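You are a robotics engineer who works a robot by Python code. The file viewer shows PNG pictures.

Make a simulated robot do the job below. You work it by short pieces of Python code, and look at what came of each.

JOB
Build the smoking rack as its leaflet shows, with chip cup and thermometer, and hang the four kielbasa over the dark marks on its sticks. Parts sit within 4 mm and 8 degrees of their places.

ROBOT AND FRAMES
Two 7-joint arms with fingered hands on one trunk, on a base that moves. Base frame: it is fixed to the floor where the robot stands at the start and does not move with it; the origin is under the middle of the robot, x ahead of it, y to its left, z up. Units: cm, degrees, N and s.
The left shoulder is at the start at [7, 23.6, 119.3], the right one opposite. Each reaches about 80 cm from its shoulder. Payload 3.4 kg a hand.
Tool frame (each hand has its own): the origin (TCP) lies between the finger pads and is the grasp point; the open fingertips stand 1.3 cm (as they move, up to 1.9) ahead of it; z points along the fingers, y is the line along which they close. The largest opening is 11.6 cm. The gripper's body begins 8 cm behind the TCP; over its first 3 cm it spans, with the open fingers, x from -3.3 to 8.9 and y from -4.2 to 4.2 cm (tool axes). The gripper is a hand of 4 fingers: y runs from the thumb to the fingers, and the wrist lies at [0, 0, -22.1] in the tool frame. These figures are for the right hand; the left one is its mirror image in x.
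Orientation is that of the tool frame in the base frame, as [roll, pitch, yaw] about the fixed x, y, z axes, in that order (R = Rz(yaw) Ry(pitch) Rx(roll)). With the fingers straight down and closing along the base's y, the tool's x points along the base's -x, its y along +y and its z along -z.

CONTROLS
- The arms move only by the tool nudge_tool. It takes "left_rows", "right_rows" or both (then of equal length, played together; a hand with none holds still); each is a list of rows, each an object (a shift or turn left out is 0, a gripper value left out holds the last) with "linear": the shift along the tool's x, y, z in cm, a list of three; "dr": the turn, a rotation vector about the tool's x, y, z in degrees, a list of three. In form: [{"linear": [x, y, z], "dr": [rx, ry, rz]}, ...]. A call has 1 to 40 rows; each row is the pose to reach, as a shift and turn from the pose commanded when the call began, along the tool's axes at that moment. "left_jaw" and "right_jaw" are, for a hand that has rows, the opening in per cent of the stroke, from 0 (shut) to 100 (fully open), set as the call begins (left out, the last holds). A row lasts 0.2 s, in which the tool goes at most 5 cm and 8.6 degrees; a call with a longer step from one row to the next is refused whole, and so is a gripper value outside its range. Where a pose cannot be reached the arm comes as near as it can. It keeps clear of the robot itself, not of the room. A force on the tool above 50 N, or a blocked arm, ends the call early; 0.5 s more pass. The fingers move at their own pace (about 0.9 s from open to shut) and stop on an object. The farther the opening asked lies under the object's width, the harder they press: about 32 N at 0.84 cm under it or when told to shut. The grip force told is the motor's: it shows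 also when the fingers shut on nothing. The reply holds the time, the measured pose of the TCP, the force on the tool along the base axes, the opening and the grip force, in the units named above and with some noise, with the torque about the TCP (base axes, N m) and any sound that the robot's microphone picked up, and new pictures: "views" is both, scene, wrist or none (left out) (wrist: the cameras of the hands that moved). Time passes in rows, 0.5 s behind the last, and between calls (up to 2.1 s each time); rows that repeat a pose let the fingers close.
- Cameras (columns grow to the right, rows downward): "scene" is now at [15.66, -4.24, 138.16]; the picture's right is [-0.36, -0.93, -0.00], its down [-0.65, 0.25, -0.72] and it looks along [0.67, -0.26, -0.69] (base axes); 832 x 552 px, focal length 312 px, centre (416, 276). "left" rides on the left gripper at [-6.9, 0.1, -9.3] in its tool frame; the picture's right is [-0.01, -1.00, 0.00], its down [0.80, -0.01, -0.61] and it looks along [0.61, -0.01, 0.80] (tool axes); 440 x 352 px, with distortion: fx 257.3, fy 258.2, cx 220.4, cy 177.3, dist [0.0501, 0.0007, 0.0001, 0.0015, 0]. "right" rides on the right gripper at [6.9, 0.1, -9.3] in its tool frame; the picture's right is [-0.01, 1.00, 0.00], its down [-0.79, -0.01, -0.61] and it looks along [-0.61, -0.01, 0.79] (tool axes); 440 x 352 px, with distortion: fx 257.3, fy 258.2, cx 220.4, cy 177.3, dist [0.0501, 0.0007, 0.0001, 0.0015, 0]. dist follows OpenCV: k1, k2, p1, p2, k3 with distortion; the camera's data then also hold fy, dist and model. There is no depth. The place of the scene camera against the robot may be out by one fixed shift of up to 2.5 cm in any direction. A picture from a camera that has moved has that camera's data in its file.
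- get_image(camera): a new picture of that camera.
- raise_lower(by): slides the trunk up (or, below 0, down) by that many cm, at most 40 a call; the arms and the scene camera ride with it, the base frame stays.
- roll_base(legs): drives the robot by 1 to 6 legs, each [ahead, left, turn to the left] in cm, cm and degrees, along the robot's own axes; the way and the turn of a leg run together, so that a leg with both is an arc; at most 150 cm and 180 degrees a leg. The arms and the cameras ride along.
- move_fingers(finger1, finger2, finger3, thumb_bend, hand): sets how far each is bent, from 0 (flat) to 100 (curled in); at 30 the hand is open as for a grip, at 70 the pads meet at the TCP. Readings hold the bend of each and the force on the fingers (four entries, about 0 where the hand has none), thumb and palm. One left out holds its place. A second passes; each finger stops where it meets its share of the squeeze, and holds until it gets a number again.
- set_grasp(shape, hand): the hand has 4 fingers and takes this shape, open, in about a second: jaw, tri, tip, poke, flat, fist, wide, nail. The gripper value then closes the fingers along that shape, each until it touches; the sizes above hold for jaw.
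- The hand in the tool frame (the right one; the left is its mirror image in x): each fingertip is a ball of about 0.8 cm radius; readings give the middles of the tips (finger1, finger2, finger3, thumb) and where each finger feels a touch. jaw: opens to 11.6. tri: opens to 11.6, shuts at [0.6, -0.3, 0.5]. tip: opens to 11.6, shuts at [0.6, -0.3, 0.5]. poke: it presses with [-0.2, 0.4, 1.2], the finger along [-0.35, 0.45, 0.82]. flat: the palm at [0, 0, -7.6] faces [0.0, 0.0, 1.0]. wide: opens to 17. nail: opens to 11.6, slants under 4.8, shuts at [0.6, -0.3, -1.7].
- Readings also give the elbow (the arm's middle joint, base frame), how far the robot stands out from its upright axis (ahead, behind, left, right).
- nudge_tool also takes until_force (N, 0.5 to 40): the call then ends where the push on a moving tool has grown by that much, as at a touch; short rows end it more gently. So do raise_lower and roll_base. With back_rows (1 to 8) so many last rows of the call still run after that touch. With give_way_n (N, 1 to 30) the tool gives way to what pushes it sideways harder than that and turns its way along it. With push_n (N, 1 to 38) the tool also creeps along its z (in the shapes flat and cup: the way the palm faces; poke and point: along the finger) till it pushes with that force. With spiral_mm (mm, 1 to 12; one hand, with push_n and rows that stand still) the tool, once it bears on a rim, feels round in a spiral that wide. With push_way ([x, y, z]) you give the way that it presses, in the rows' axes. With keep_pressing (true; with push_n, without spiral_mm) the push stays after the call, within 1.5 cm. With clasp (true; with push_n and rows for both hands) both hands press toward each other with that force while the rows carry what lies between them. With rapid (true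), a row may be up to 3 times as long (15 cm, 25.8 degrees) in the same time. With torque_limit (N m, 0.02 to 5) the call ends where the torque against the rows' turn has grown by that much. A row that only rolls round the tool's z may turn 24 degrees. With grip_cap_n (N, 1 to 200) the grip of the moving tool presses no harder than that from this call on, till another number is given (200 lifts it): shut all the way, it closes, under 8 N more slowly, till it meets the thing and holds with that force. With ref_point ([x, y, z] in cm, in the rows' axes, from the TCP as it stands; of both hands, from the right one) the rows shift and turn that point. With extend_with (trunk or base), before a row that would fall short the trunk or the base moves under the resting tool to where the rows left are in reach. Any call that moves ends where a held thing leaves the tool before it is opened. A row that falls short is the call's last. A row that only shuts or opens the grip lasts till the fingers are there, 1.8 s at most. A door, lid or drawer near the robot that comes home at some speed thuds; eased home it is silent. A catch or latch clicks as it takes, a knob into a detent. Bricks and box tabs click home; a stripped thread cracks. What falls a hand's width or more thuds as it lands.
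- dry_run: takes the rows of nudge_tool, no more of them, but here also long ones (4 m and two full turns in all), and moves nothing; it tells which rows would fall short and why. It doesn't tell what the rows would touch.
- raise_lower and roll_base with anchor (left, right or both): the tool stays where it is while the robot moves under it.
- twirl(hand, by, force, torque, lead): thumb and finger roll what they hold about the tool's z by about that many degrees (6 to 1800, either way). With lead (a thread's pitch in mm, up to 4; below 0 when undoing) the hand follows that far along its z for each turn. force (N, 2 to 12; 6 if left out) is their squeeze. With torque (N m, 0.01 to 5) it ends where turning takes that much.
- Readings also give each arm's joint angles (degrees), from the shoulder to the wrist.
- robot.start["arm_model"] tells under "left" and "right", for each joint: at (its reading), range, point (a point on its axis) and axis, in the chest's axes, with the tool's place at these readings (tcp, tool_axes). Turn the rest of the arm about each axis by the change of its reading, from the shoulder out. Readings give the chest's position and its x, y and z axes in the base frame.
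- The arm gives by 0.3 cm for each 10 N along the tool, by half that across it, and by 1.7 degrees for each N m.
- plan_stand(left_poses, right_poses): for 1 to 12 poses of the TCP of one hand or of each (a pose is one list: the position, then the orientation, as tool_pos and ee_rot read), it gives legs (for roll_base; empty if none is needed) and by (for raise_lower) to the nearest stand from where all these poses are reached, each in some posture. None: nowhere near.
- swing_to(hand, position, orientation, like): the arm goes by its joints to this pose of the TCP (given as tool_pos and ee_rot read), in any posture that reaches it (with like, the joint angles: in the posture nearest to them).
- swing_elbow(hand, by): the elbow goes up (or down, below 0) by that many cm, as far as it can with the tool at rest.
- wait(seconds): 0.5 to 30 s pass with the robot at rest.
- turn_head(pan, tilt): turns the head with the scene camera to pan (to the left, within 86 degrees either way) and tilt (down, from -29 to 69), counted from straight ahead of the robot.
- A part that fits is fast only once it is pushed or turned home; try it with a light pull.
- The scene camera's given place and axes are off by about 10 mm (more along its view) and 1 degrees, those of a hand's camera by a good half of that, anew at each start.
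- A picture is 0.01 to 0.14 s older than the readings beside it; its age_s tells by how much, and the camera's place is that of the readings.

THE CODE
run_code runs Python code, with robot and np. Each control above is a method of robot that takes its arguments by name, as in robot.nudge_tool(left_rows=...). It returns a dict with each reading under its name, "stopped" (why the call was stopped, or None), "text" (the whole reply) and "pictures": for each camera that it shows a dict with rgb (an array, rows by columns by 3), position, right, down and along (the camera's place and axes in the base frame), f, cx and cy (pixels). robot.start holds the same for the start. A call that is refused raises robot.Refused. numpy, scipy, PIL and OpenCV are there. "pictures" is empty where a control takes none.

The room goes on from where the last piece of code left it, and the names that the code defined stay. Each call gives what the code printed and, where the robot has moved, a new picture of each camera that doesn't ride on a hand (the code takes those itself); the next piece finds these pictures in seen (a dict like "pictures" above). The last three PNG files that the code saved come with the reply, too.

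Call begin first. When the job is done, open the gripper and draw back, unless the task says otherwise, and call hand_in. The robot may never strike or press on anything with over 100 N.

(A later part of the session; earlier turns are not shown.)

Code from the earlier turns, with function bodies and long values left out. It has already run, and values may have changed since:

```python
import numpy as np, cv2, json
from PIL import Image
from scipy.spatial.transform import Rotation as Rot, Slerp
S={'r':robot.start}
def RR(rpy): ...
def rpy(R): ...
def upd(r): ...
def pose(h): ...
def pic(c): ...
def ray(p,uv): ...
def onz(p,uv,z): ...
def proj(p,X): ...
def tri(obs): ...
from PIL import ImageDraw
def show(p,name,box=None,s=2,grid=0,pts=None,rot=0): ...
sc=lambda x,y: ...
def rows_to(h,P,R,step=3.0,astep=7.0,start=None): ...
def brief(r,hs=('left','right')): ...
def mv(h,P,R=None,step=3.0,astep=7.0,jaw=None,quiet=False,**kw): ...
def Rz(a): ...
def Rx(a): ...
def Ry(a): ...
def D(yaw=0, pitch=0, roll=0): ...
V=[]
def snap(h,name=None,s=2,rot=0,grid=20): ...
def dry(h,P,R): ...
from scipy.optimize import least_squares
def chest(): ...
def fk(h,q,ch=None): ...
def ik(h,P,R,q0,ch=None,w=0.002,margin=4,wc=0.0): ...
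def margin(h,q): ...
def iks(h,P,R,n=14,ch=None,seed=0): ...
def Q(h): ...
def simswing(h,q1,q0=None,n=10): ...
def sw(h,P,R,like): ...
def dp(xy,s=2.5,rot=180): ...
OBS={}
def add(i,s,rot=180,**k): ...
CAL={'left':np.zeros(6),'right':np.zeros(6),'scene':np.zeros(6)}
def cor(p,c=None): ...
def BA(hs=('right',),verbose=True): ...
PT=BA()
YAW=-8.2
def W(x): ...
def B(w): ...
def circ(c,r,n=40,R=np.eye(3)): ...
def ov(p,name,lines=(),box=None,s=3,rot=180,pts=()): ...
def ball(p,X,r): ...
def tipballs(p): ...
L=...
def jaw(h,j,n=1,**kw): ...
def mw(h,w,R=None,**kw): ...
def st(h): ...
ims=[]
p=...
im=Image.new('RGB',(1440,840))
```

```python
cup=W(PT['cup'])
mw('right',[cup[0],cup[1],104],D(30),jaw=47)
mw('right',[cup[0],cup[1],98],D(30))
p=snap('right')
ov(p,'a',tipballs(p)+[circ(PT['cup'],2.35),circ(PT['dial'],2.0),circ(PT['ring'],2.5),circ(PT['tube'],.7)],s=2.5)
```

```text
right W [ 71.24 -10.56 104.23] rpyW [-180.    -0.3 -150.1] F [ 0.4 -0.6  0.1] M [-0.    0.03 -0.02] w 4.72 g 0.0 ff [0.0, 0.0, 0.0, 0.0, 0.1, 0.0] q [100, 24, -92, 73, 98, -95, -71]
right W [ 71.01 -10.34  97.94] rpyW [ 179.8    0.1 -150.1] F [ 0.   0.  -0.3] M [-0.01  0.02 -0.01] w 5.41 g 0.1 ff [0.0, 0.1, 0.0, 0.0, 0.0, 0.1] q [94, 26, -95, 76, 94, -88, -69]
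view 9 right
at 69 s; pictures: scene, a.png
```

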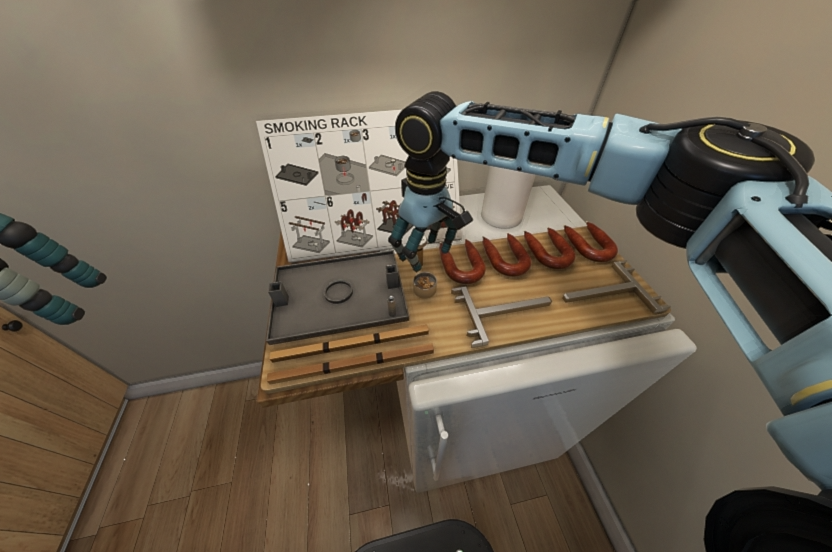

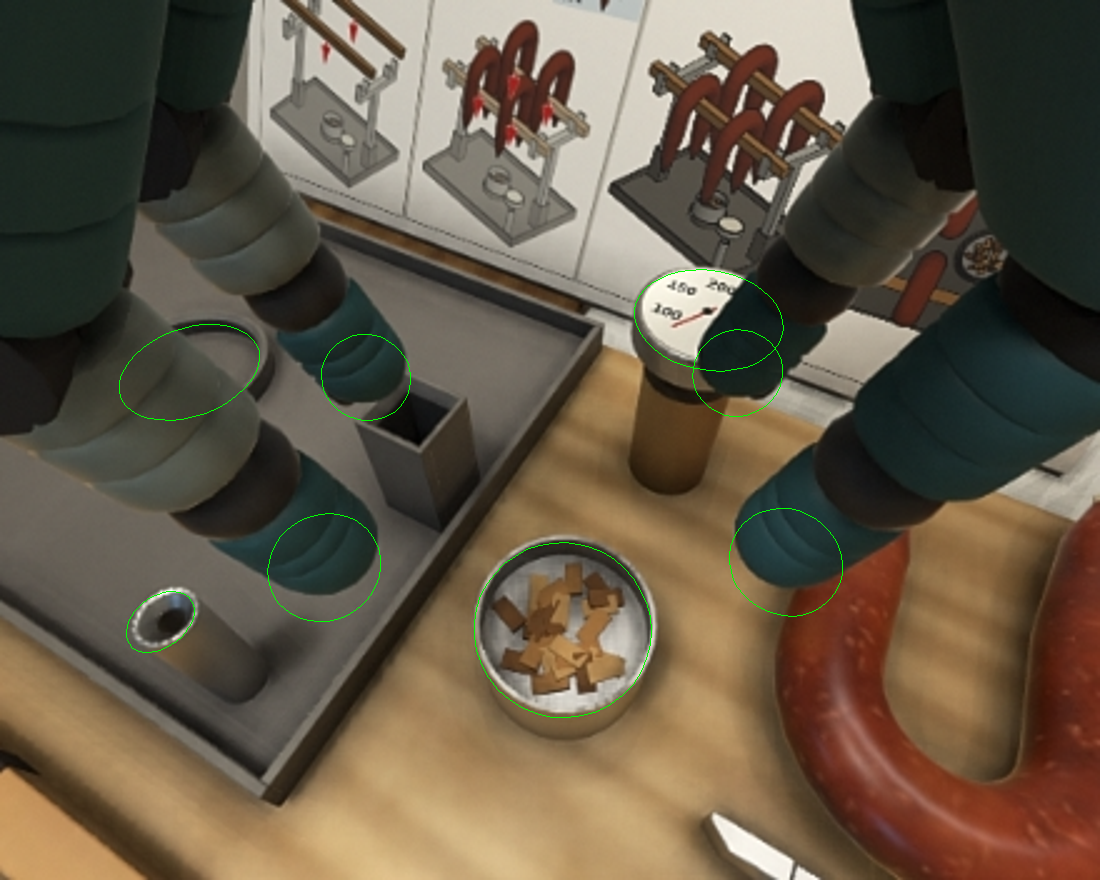

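```python
def go(h,w,R=None,tol=0.06,it=2,quiet=False,**kw):
    if R is None: R=pose(h)[1]
    r=mv(h,B(w),R,quiet=True,**kw)
    if not r.get('stopped'):
        kw2={k:v for k,v in kw.items() if k in('until_force',)}
        for i in range(it):
            upd(robot.wait(seconds=0.5));P,R1=pose(h)
            if np.linalg.norm(P-B(w))<tol and np.degrees(Rot.from_matrix(R1.T@R).magnitude())<0.3: break
            if np.linalg.norm(P-B(w))>1.5: print('FAR OFF');break
            r=mv(h,B(w),R,quiet=True,**kw2)
            if r.get('stopped'): break
    if not quiet: st(h)
    return r
go('right',[cup[0]+.05,cup[1]-.03,93],D(30),step=1.5,until_force=4)
go('right',[cup[0]+.05,cup[1]-.03,89.1],D(30),step=1,until_force=4)
p=snap('right');ov(p,'a',[circ(PT['cup'],2.35)],s=2.5)
```

```text
right W [ 71.18 -10.3   93.  ] rpyW [-179.7   -0.2 -150.3] F [-0.   0.1  0.3] M [-0.01  0.01 -0.02] w 5.41 g 0.1 ff [0.1, 0.0, 0.0, 0.0, 0.0, 0.0] q [88, 24, -96, 74, 90, -83, -70]
right pos [69.12, -20.74, 90.21] rot [-179.7, 0.0, -158.1] F [0.7, -0.2, 0.2] M [-0.01, -0.04, -0.01] w 5.41 g 0.2 ff [0.1, 0.1, 0.7, 0.0, 0.0, 0.0] q [85.1, 24.0, -97.0, 72.1, 88.1, -80.1, -70.7]
STOPPED stopped in row 4 (right hand): the force on the tool changed by as much as was asked; the commanded pose now lies on the row's line, as far along as the tool got
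right W [ 71.37 -10.67  90.21] rpyW [-179.7    0.  -149.9] F [ 0.7 -0.1  0.2] M [-0.   -0.04 -0.01] w 5.41 g 0.2 ff [0.1, 0.1, 0.7, 0.0, 0.0, 0.0] q [85, 24, -97, 72, 88, -80, -71]
view 10 right
at 79 s; pictures: scene, a.png
```

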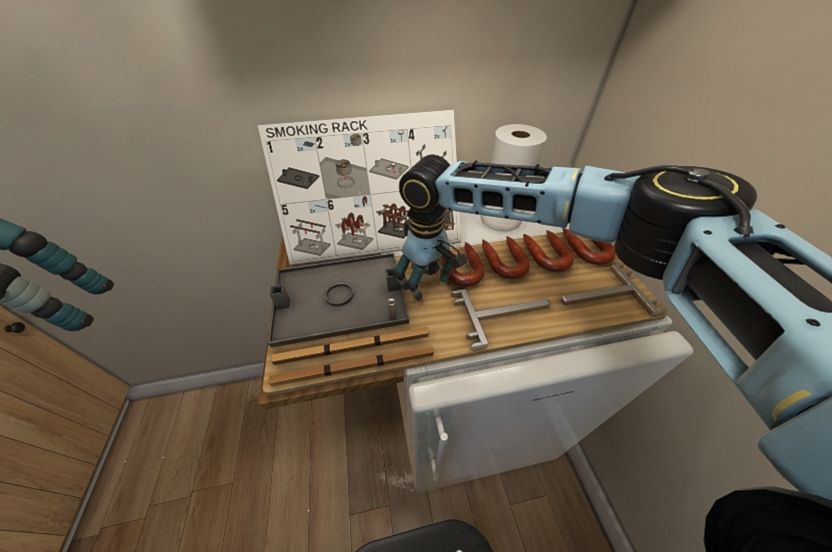

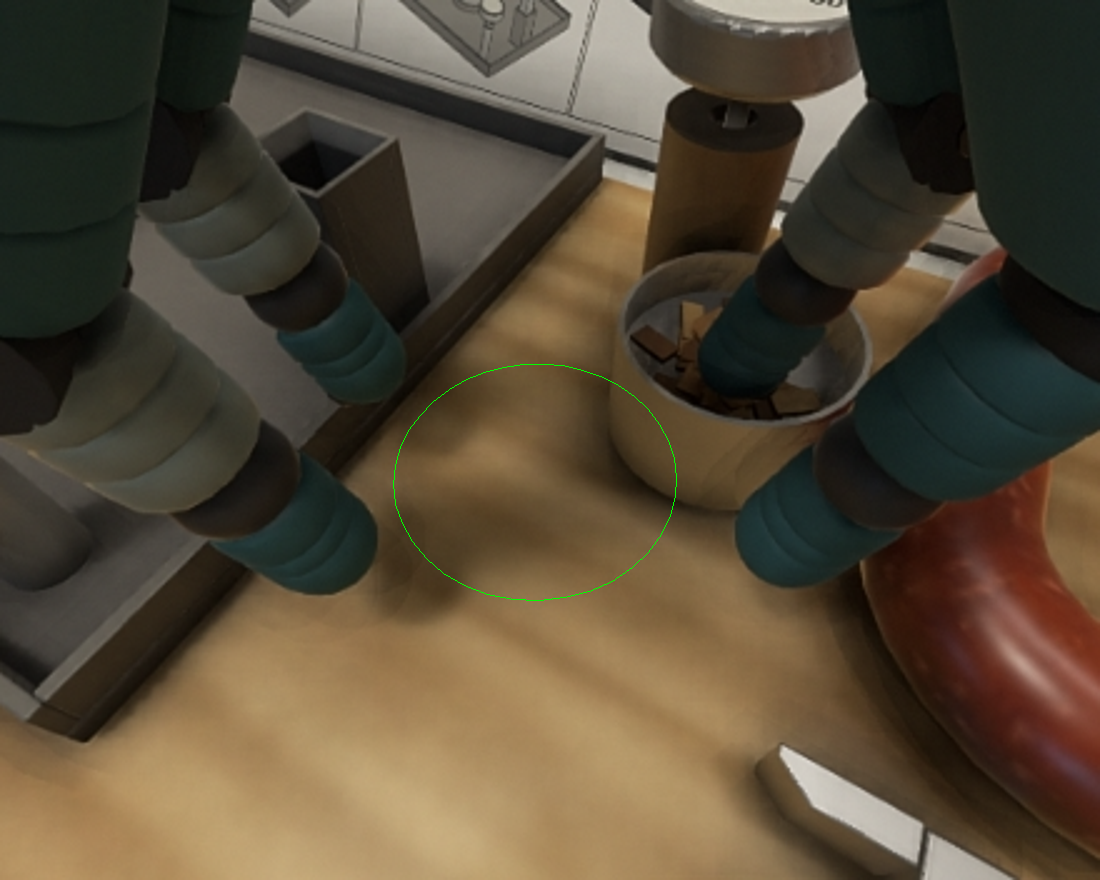

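```python
def tray_lines():
    L=[np.array([PT[k] for k in('FL','FR','BR','BL','FL')]),circ(PT['dial'],2.0),circ(PT['ring'],2.5),circ(PT['tube'],.7),circ(np.r_[PT['dial'][:2],87],1.4)]
    for k in('sockL','sockR'): L.append(PT[k]+B(np.array([[1,1,0],[1,-1,0],[-1,-1,0],[-1,1,0],[1,1,0]])*1.1))
    return L
def dens(l,n=10): 
    l=np.array(l);return np.vstack([np.linspace(a,b,n) for a,b in zip(l[:-1],l[1:])])
p=snap('right');ov(p,'a',[dens(l) for l in tray_lines()]+[circ(PT['cup'],2.35)],s=2.5)
print(S['r']['text'])
ps2=pic('scene');show(ps2,'b',(340,200,520,360),6)
```

```text
view 11 right
time_s: 78.6
left_tool_pos: [54.24, 21.37, 118.28]
left_ee_rot: [-180.0, -0.1, 172.6]
left_force: [0.1, -1.1, 0.5]
left_moment: [0.01, 0.02, -0.02]
left_width: 11.58
left_grasp_force: 0.1
left_shape: jaw
left_bend: [30.0, 30.0, 30.0, 30.0]
left_finger forces: [0.0, 0.0, 0.1, 0.0, 0.0, 0.1]
left_fingertips: [[-1.93, 6.62, 0.61], [1.89, 6.57, 0.45], [1.87, -6.6, 0.52], [-1.9, -6.66, 0.48]]
left_joint angles: [121.6, 71.1, -84.9, 118.5, -62.4, 114.7, -35.9]
left_elbow: [38.69, 44.25, 126.69]
right_tool_pos: [69.12, -20.74, 90.21]
right_ee_rot: [-179.7, 0.0, -158.1]
right_force: [0.7, -0.2, 0.2]
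right_moment: [-0.01, -0.04, -0.01]
right_width: 5.41
right_grasp_force: 0.2
right_shape: jaw
right_bend: [52.0, 51.0, 51.0, 51.0]
right_finger forces: [0.1, 0.1, 0.7, 0.0, 0.0, 0.0]
right_fingertips: [[1.91, 3.46, 0.49], [-1.91, 3.45, 0.46], [-1.92, -3.47, 0.47], [1.91, -3.51, 0.5]]
right_touch: [-, -, [-1.91, -3.77, 1.26], -]
right_joint angles: [85.1, 24.0, -97.0, 72.1, 88.1, -80.1, -70.7]
right_elbow: [44.4, -37.92, 117.8]
right joints allow a turn about the tool's z of: [240.0, -100.0]
trunk travel left (down, up): [-71.0, 23.0]
robot x, y, heading: [16.02, -1.94, -7.4]
stands out: [61.0, 26.3, 55.3, 39.0]
chest position: [16.22, -1.92, 120.4]
chest axes: [[0.9916, -0.129, -0.0029], [0.129, 0.9916, -0.0007], [0.003, 0.0004, 1.0]]
head pan, tilt: [-12.0, 47.9]
stopped in row 4 (right hand): the force on the tool changed by as much as was asked; the commanded pose now lies on the row's line, as far along as the tool got
at 80 s; pictures: scene, a.png, b.png
```

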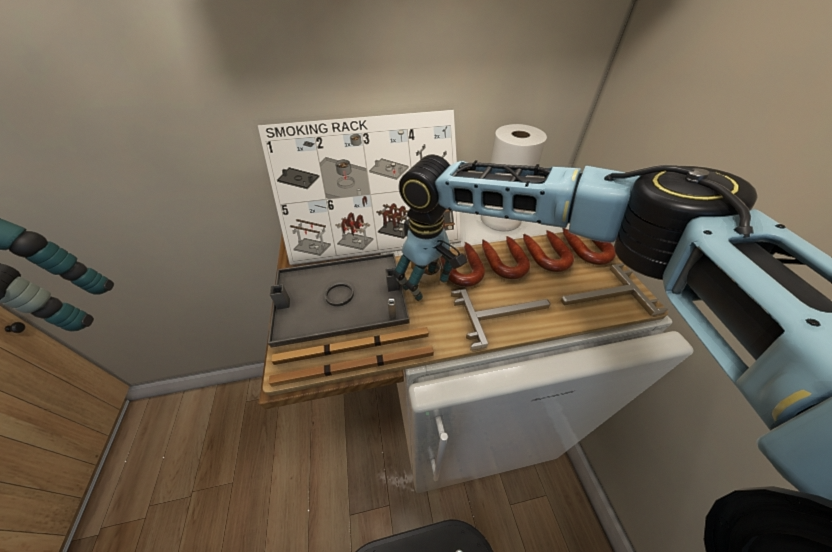

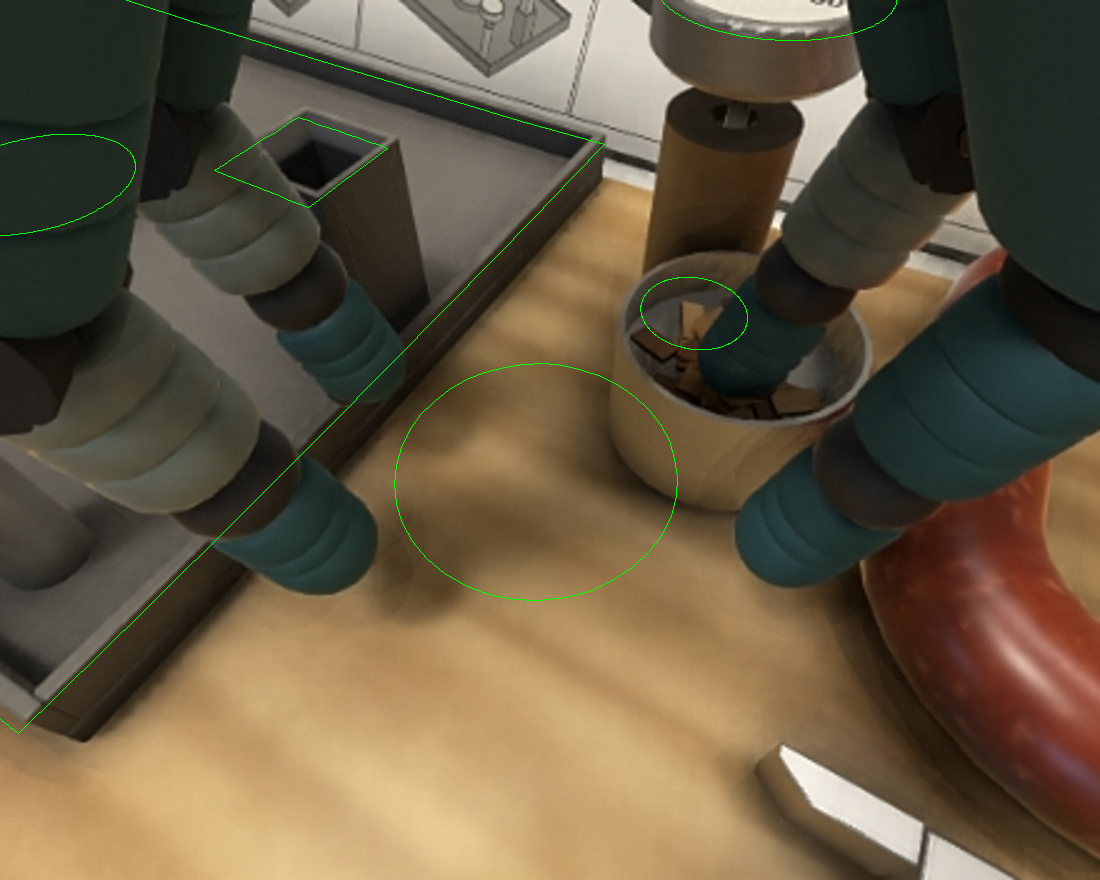

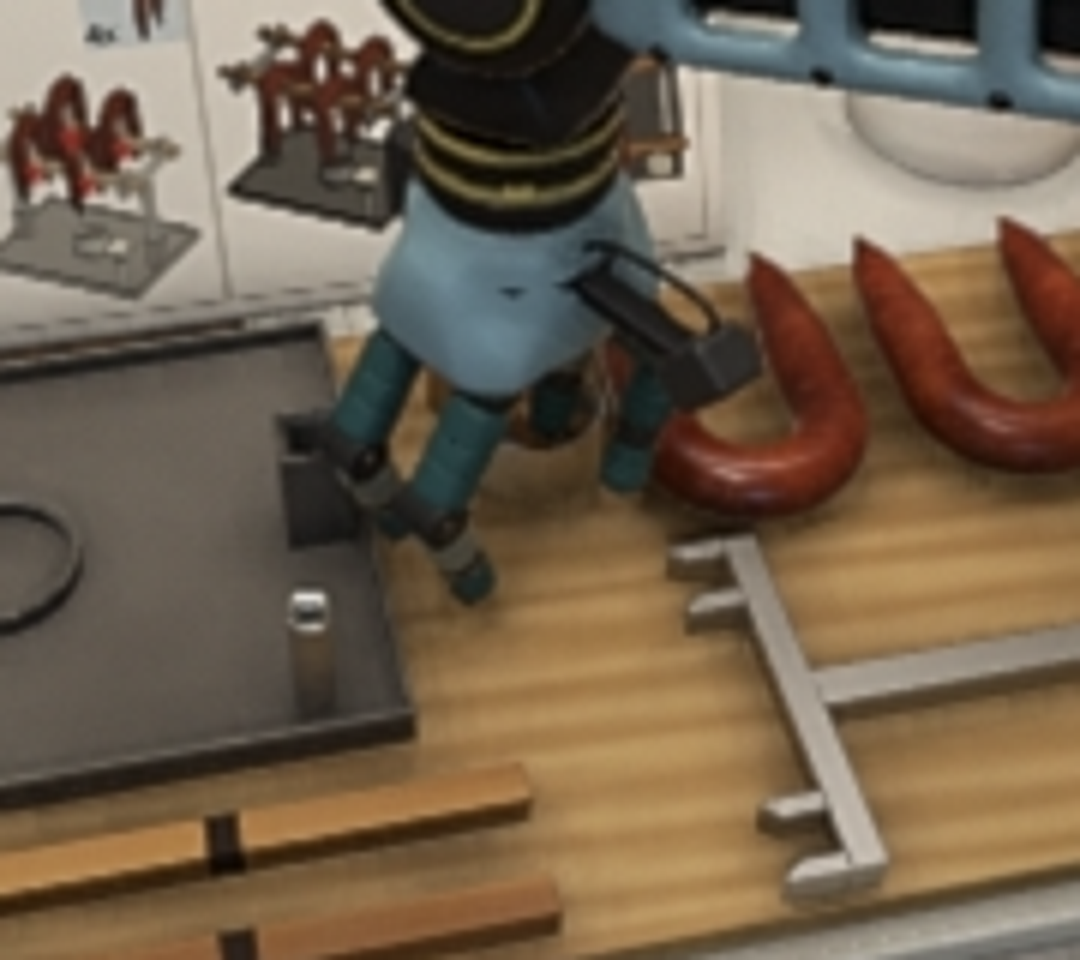

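```python
w=W(pose('right')[0])
mw('right',[w[0],w[1],99],D(30),step=1)
p=snap('right');ov(p,'a',[dens(l) for l in tray_lines()]+[circ(PT['cup'],2.35)],s=2.5)
mw('right',[68,-13,102],D(0),jaw=100)
p=snap('right');ov(p,'b',[dens(l) for l in tray_lines()]+[circ(PT['cup'],2.35)],s=2.5)
```

```text
right W [ 71.41 -10.65  98.98] rpyW [-179.8    0.  -149.9] F [-0.1  0.8  0.2] M [-0.01  0.02  0.  ] w 5.42 g 0.1 ff [0.0, 0.0, 0.0, 0.0, 0.0, 0.0] q [92, 26, -92, 75, 92, -90, -70]
view 12 right
right W [ 68.25 -13.09 102.07] rpyW [179.8  -0.3 179.7] F [ 0.6 -0.2 -0.3] M [ 0.02 -0.02 -0.01] w 11.55 g 0.0 ff [0.0, 0.1, 0.0, 0.0, 0.0, 0.0] q [95, 34, -90, 87, 94, -93, -36]
view 13 right
at 85 s; pictures: scene, a.png, b.png
```

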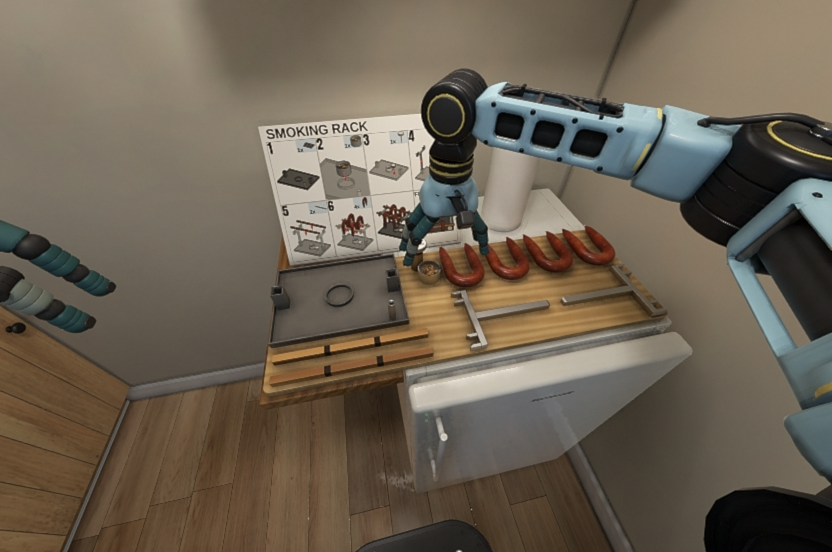

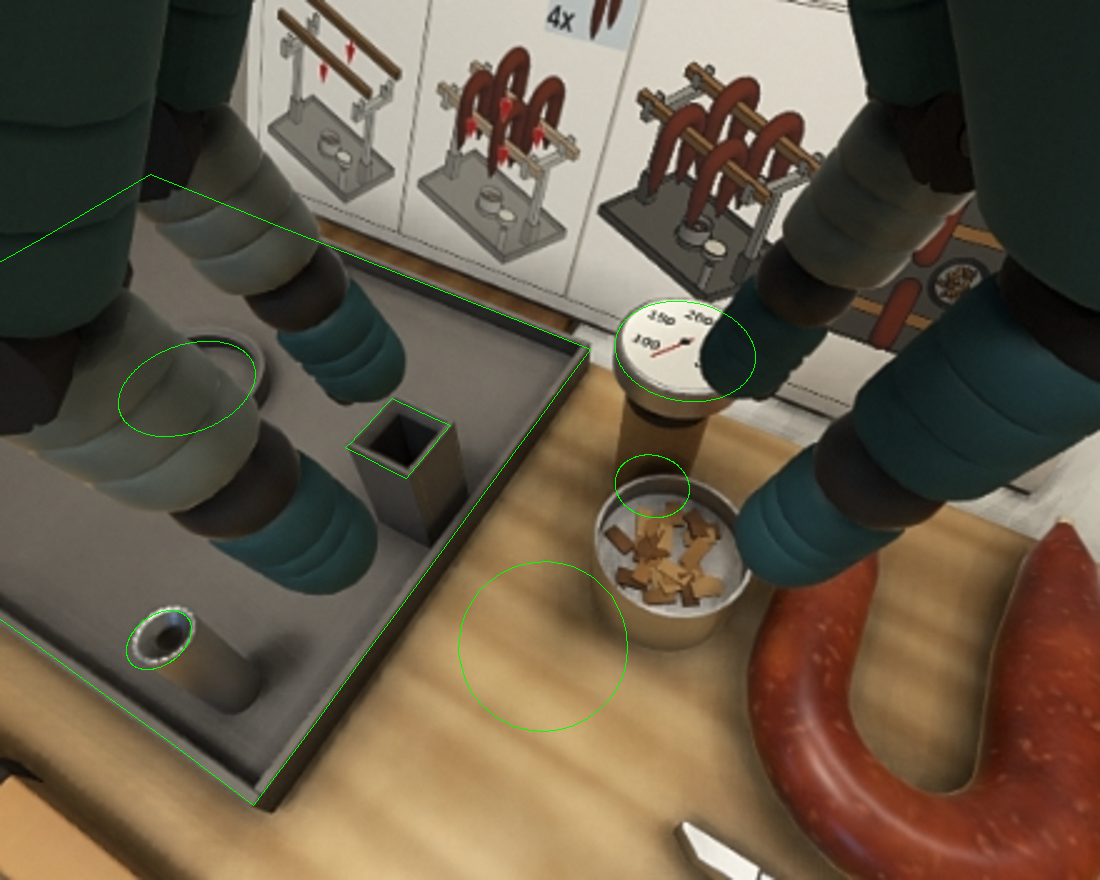

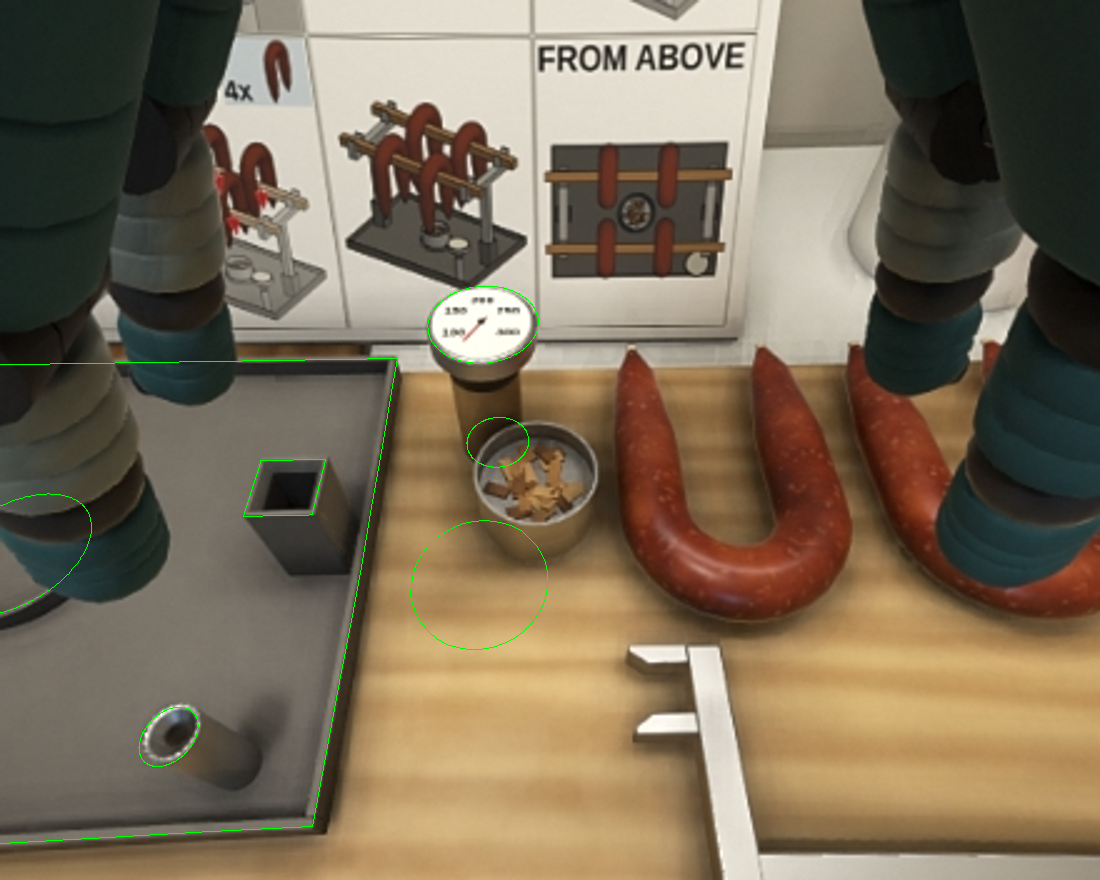

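```python
def T(*obs,s=2.5,rot=180):
    X,e=tri([(cor(V[i]),dp(xy,s,rot)) for i,xy in obs]);print('W',W(X),e);return W(X)
def Z(i,xy,z,s=2.5,rot=180): return W(onz(cor(V[i]),dp(xy,s,rot),z))
c2=T((12,(673,547)),(13,(536,472)),(11,(746,336)))
print(Z(12,(673,547),89.8),Z(13,(536,472),89.8),Z(11,(746,336),89.8))
print('cup edges',Z(13,(473,474),89.8),Z(13,(599,470),89.8))
for xy in [(632,345),(616,440),(622,510),(660,585),(745,618),(830,585),(852,520),(835,440),(762,346),(672,440),(690,510),(735,543),(772,510),(760,440)]: print(xy,Z(13,xy,88.2))
T((12,(1064,521)),(13,(762,346)),(1,(521,338)))
T((13,(632,345)),(1,(416,338)),(0,(682,344)))
```

```text
W [ 75.35 -12.56  90.24] [0.04, 0.09, 0.04]
[ 75.61 -12.57  89.8 ] [ 75.59 -12.48  89.8 ] [ 75.87 -12.55  89.8 ]
cup edges [ 75.56 -10.05  89.8 ] [ 75.63 -14.92  89.8 ]
(632, 345) [ 83.87 -17.12  88.2 ]
(616, 440) [ 78.22 -15.9   88.2 ]
(622, 510) [ 74.77 -15.86  88.2 ]
(660, 585) [ 71.6  -16.99  88.2 ]
(745, 618) [ 70.32 -19.84  88.2 ]
(830, 585) [ 71.52 -23.15  88.2 ]
(852, 520) [ 74.17 -24.75  88.2 ]
(835, 440) [ 78.01 -25.19  88.2 ]
(762, 346) [ 83.62 -23.31  88.2 ]
(672, 440) [ 78.17 -18.3   88.2 ]
(690, 510) [ 74.72 -18.56  88.2 ]
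(735, 543) [ 73.25 -20.05  88.2 ]
(772, 510) [ 74.66 -21.78  88.2 ]
(760, 440) [ 78.08 -22.04  88.2 ]
W [ 83.82 -23.38  88.05] [0.12, 0.04, 0.08]
W [ 83.8  -17.11  88.14] [0.08, 0.12, 0.03]
at 85 s; pictures: none, as the robot has not moved
```

```python
mw('right',[73.1,-12.55,98],D(0),jaw=3)
mw('right',[73.1,-12.55,93],D(0),step=1.5,until_force=3)
p=snap('right');ov(p,'a',tipballs(p)+[circ(B([75.4,-12.55,90.1]),2.4)],s=2.5)
```

```text
right W [ 72.86 -12.5   97.82] rpyW [ 180.    -0.2 -179.7] F [0.1 0.8 0.2] M [-0.04  0.   -0.01] w 8.81 g 0.1 ff [0.0, 0.1, 0.1, 0.0, 0.1, 0.0] q [91, 26, -92, 71, 91, -89, -45]
right W [ 73.21 -12.67  93.17] rpyW [-179.8    0.3  179.7] F [-0.7 -0.4 -0.2] M [-0.02 -0.    0.  ] w 1.21 g 0.1 ff [0.1, 0.1, 0.1, 0.1, 0.1, 0.1] q [88, 25, -96, 69, 90, -83, -45]
view 14 right
at 89 s; pictures: scene, a.png
```

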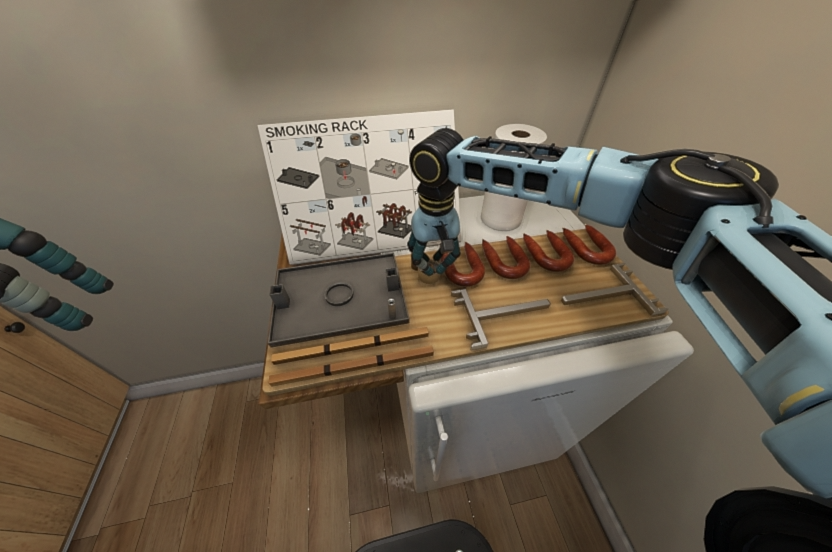

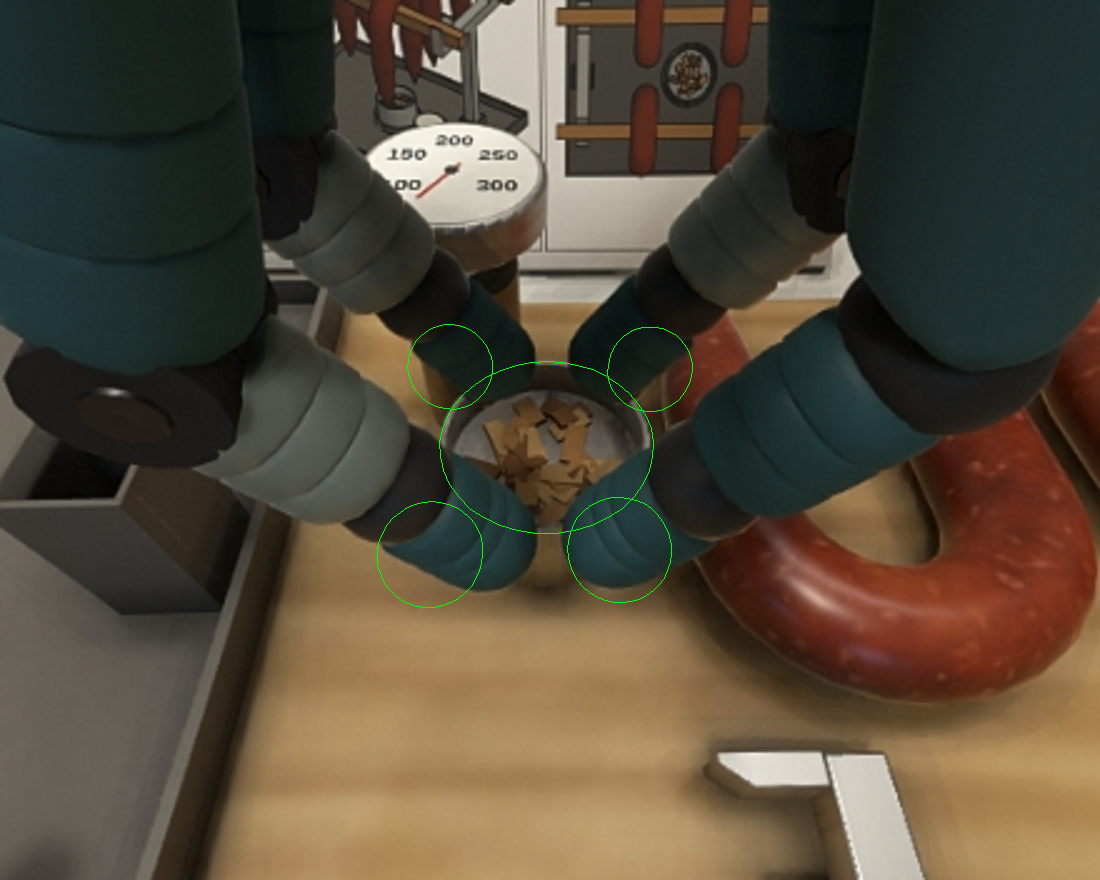

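```python
def snap(h,name=None,s=2.5,rot=180,grid=0):
    upd(robot.wait(seconds=0.5))
    p=robot.get_image(camera=h)['pictures'][h];p['h']=h
    if h!='scene': p['tp'],p['tR']=pose(h);p['tips']=S['r'][h+'_fingertips']
    V.append(p)
    if name: show(p,name,s=s,rot=rot,grid=grid)
    print('view',len(V)-1,h)
    return p
r=mw('right',[73.1,-12.55,90.4],D(0),step=0.7,until_force=3)
p=snap('right','a');st('right')
if not r['stopped']:
    r=mw('right',[68.0,-11.5,90.4],D(0),step=0.4,until_force=4)
    p=snap('right','b');st('right')
```

```text
right W [ 72.98 -12.41  90.41] rpyW [179.6  -0.2 179.8] F [ 0.2 -0.2  0. ] M [-0.01 -0.    0.02] w 0.31 g 0.1 ff [0.0, 0.0, 0.0, 0.1, 0.0, 0.0] q [85, 24, -96, 68, 89, -80, -45]
view 15 right
right W [ 72.95 -12.34  90.33] rpyW [179.6  -0.1 179.8] F [-0.3 -0.   1.4] M [-0.05 -0.01  0.  ] w 0.31 g 0.1 ff [0.0, 0.1, 0.0, 0.0, 0.0, 0.0] q [85, 24, -96, 68, 89, -80, -45]
right W [ 68.01 -11.6   90.28] rpyW [-179.8    0.2 -179.8] F [ 0.3 -0.3  0.2] M [ 0.03  0.02 -0.03] w 0.3 g 0.1 ff [0.0, 0.3, 0.1, 0.0, 0.0, 0.0] q [86, 31, -98, 85, 87, -80, -35]
view 16 right
right W [ 68.02 -11.6   90.28] rpyW [-179.8    0.2 -179.8] F [0.1 0.1 0.5] M [-0.01 -0.03  0.03] w 0.3 g 0.1 ff [0.1, 0.2, 0.1, 0.0, 0.1, 0.0] q [86, 31, -98, 85, 87, -80, -35]
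at 95 s; pictures: scene, a.png, b.png
```

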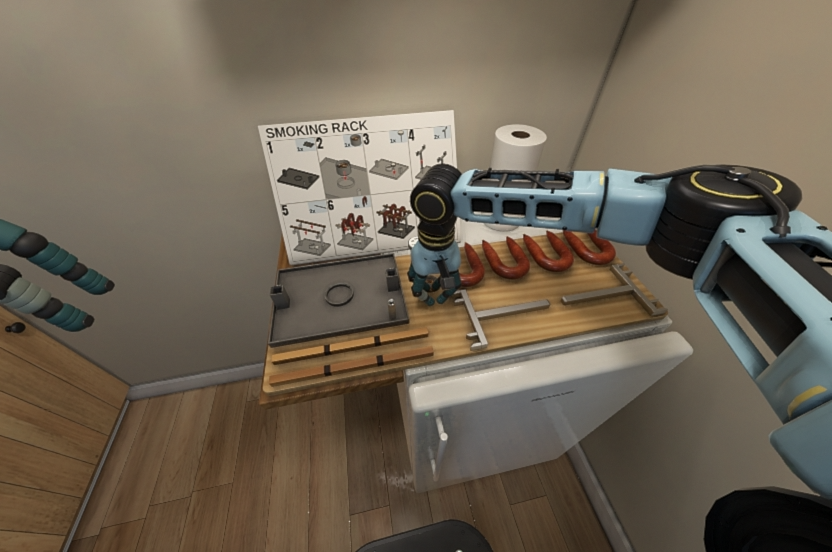

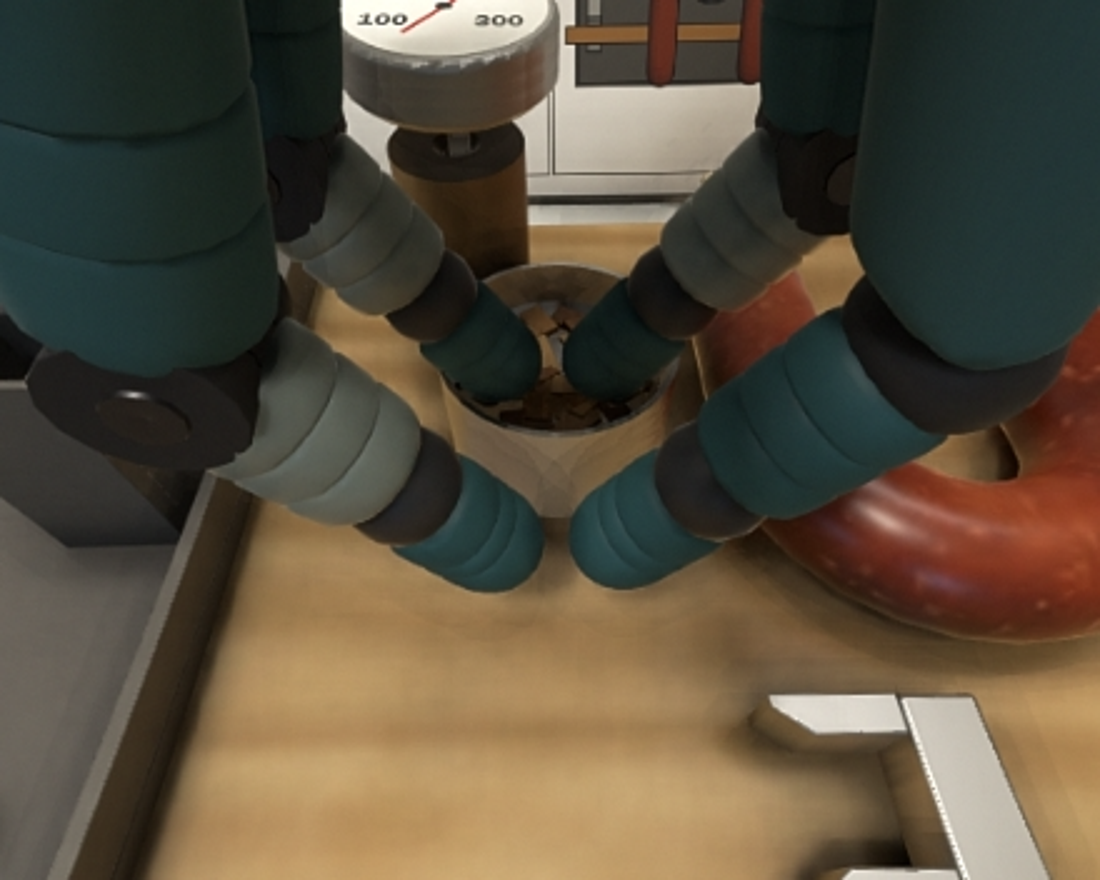

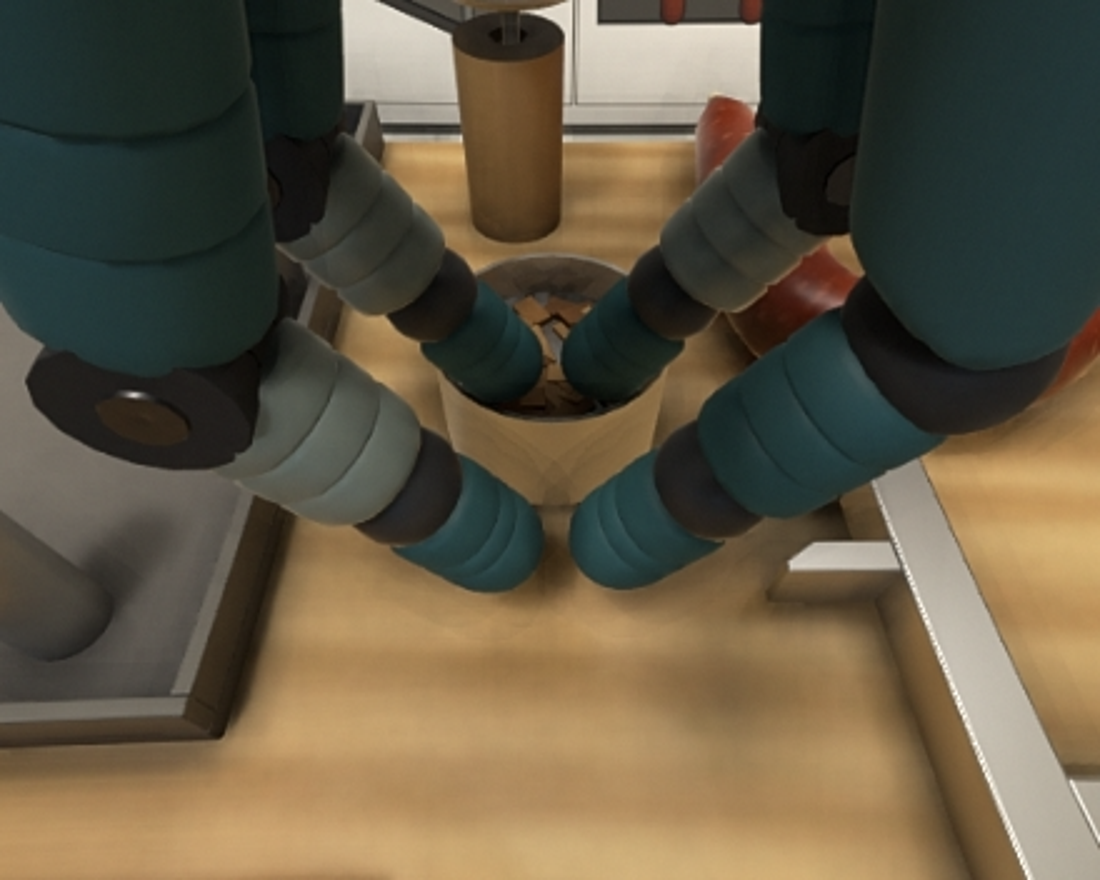

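```python
mw('right',[68.25,-11.6,91.3],D(0),step=0.5)
mw('right',[68.25,-11.6,97],D(0),step=2)
mw('right',[70.5,-11.5,97],D(20),jaw=50)
jaw('right',50,3)
p=snap('right');ov(p,'a',[circ(B([70.6,-11.6,90.1]),2.4)],s=2.5)
```

```text
right W [ 68.36 -11.42  91.44] rpyW [-179.9   -0.3 -179.7] F [-1.1 -1.2 -0.4] M [-0.02  0.03  0.01] w 0.3 g 0.2 ff [0.0, 0.0, 0.0, 0.0, 0.0, 0.0] q [87, 30, -97, 84, 88, -81, -36]
right W [ 68.09 -11.45  97.2 ] rpyW [179.6   0.2 179.8] F [-0.6  0.2 -0.6] M [-0.03  0.02 -0.01] w 0.3 g 0.1 ff [0.0, 0.0, 0.0, 0.0, 0.1, 0.1] q [91, 32, -93, 87, 91, -87, -34]
right W [ 70.66 -11.75  96.78] rpyW [-179.7    0.  -159.8] F [1.4 0.6 0.2] M [ 0.02 -0.01  0.  ] w 5.78 g 0.0 ff [0.1, 0.0, 0.1, 0.0, 0.1, 0.0] q [90, 28, -93, 79, 90, -87, -59]
view 17 right
at 100 s; pictures: scene, a.png
```

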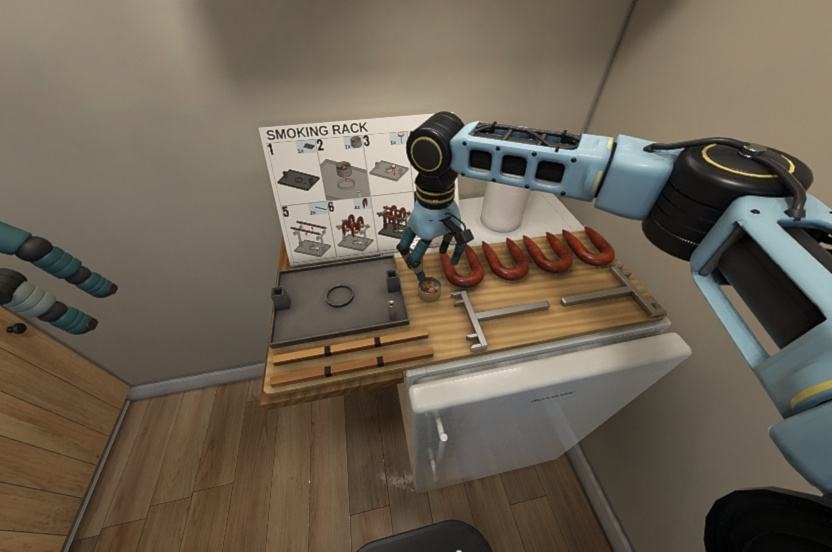

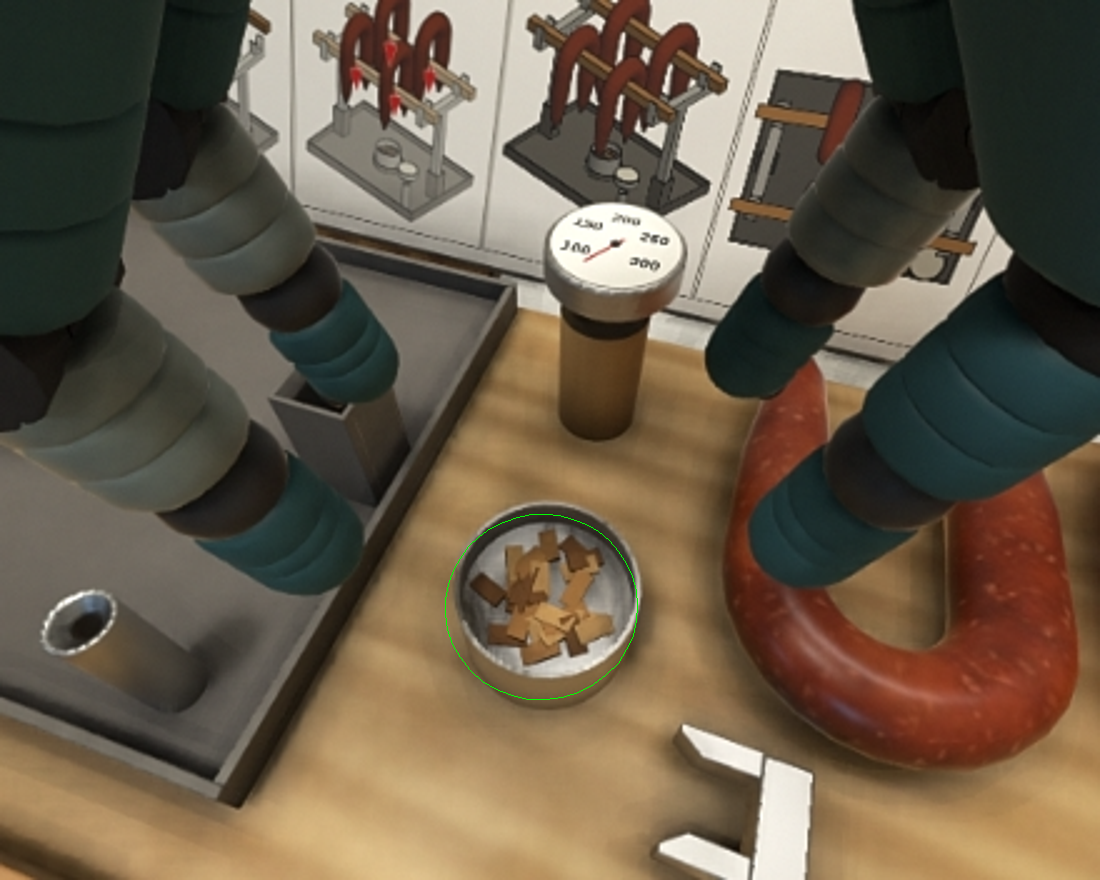

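```python
cup=Z(17,(547,589),90.05);print(cup)
CMD={h:pose(h) for h in('left','right')}
ERR={'left':[],'right':[]}
def sync(h): CMD[h]=pose(h);ERR[h]=[]
def err(h):
    P,R=pose(h);return np.r_[W(P-CMD[h][0]),W(Rot.from_matrix(R@CMD[h][1].T).as_rotvec(degrees=True))]
def mv(h,P,R=None,step=3.0,astep=7.0,jaw=None,quiet=False,hold=0,**kw):
    if R is None: R=CMD[h][1]
    rows=rows_to(h,P,R,step,astep,start=CMD[h]);rows+=[rows[-1]]*hold
    assert len(rows)<=40,len(rows)
    a={h+'_rows':rows}
    if jaw is not None: a[h+'_jaw']=jaw
    r=upd(robot.nudge_tool(**a,**kw))
    CMD[h]=(np.array(P,float),R);e=err(h)
    if r.get('stopped') or np.linalg.norm(e[:3])>1.0 or np.linalg.norm(e[3:])>3 or 'push_n' in kw or 'give_way_n' in kw:
        print('RESYNC',r.get('stopped'),e);sync(h)
    else: ERR[h].append(e)
    return r
def mw(h,w,R=None,q=False,**kw):
    r=mv(h,B(w),R,**kw)
    if not q: st(h)
    return r
for w in [[70.6,-11.6,99],[70.6,-11.6,101],[70.6,-11.6,99],[70.6,-11.6,98.9],[70.6,-11.6,98.8],[70.6,-11.6,98.3],[70.6,-9.6,98.3],[70.6,-11.6,98.3],[68.6,-11.6,98.3],[70.6,-11.6,98.3]]:
    mw('right',w,D(20),q=True);e=err('right');upd(robot.wait(seconds=.5));print(e,err('right'))
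```

```text
[ 70.88 -11.67  90.05]
[ 0.09  0.14  0.11  0.13 -0.06  0.  ] [ 0.08  0.13  0.12  0.22 -0.03  0.  ]
[-0.08  0.1  -0.04  0.22 -0.03  0.  ] [-0.08  0.09 -0.02  0.22 -0.03  0.  ]
[-0.19 -0.01  0.01  0.19  0.07  0.  ] [-0.2  -0.01  0.    0.22 -0.03  0.  ]
[-0.21  0.    0.11  0.22 -0.03  0.  ] [-0.17  0.08 -0.11  0.22 -0.03  0.  ]
[-0.18  0.11  0.04  0.22 -0.03  0.  ] [-0.2   0.1  -0.01  0.22 -0.03  0.  ]
[-0.22  0.04  0.07  0.13 -0.06  0.  ] [-0.23  0.05  0.05  0.22 -0.03  0.  ]
[-0.28 -0.15  0.08  0.13 -0.06  0.  ] [-0.26 -0.12  0.11  0.22 -0.03  0.  ]
[-0.28 -0.14  0.18  0.22 -0.03  0.  ] [-0.29 -0.15  0.19  0.22 -0.03  0.  ]
[-0.16 -0.23  0.1   0.13 -0.06  0.  ] [-0.18 -0.22  0.1   0.22 -0.03  0.  ]
[-0.06 -0.03  0.15  0.19  0.07  0.  ] [-0.03 -0.02  0.14  0.22 -0.03  0.  ]
at 112 s; pictures: scene
```

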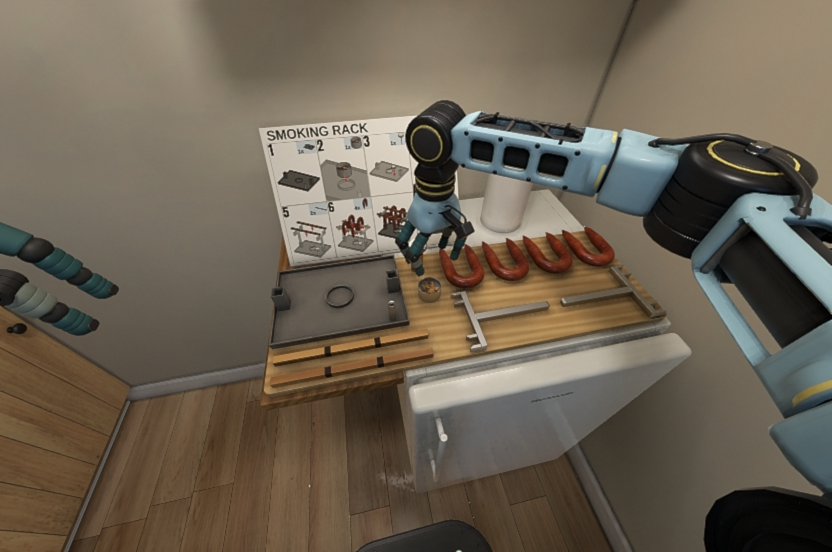

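```python
def fine(h,w,R=None,tol=0.08,it=3,**kw):
    for i in range(it):
        P,R1=pose(h);e=P-B(w)
        er=Rot.from_matrix(R1@R.T).as_rotvec() if R is not None else np.zeros(3)
        if np.linalg.norm(e)<tol and np.degrees(np.linalg.norm(er))<0.5: break
        if np.linalg.norm(e)>1.2: print('FAR',e);break
        Rn=CMD[h][1] if np.degrees(np.linalg.norm(er))<0.5 else Rot.from_rotvec(-er).as_matrix()@CMD[h][1]
        r=mv(h,CMD[h][0]-0.8*e,Rn,hold=1,**kw)
        if r.get('stopped'): break
def go(h,w,R=None,tol=0.08,it=3,q=False,**kw):
    r=mv(h,B(w),R,hold=1,**kw)
    if not r.get('stopped'): fine(h,w,R,tol,it,**{k:v for k,v in kw.items() if k=='until_force'})
    if not q: st(h)
    return r
def rel(h,dw,q=False,**kw):
    r=mv(h,CMD[h][0]+B(dw),None,**kw)
    if not q: st(h)
    return r
go('right',[cup[0],cup[1],92.5],D(20),step=1.5,until_force=3)
p=snap('right');ov(p,'a',[circ(B(cup),2.4)],s=2.5)
```

```text
right W [ 71.06 -11.67  92.39] rpyW [ 179.8    0.1 -160. ] F [-0.1 -0.1  0.5] M [0.01 0.   0.01] w 5.82 g 0.0 ff [0.0, 0.0, 0.0, 0.0, 0.0, 0.0] q [85, 27, -94, 75, 87, -82, -61]
view 18 right
at 118 s; pictures: scene, a.png
```

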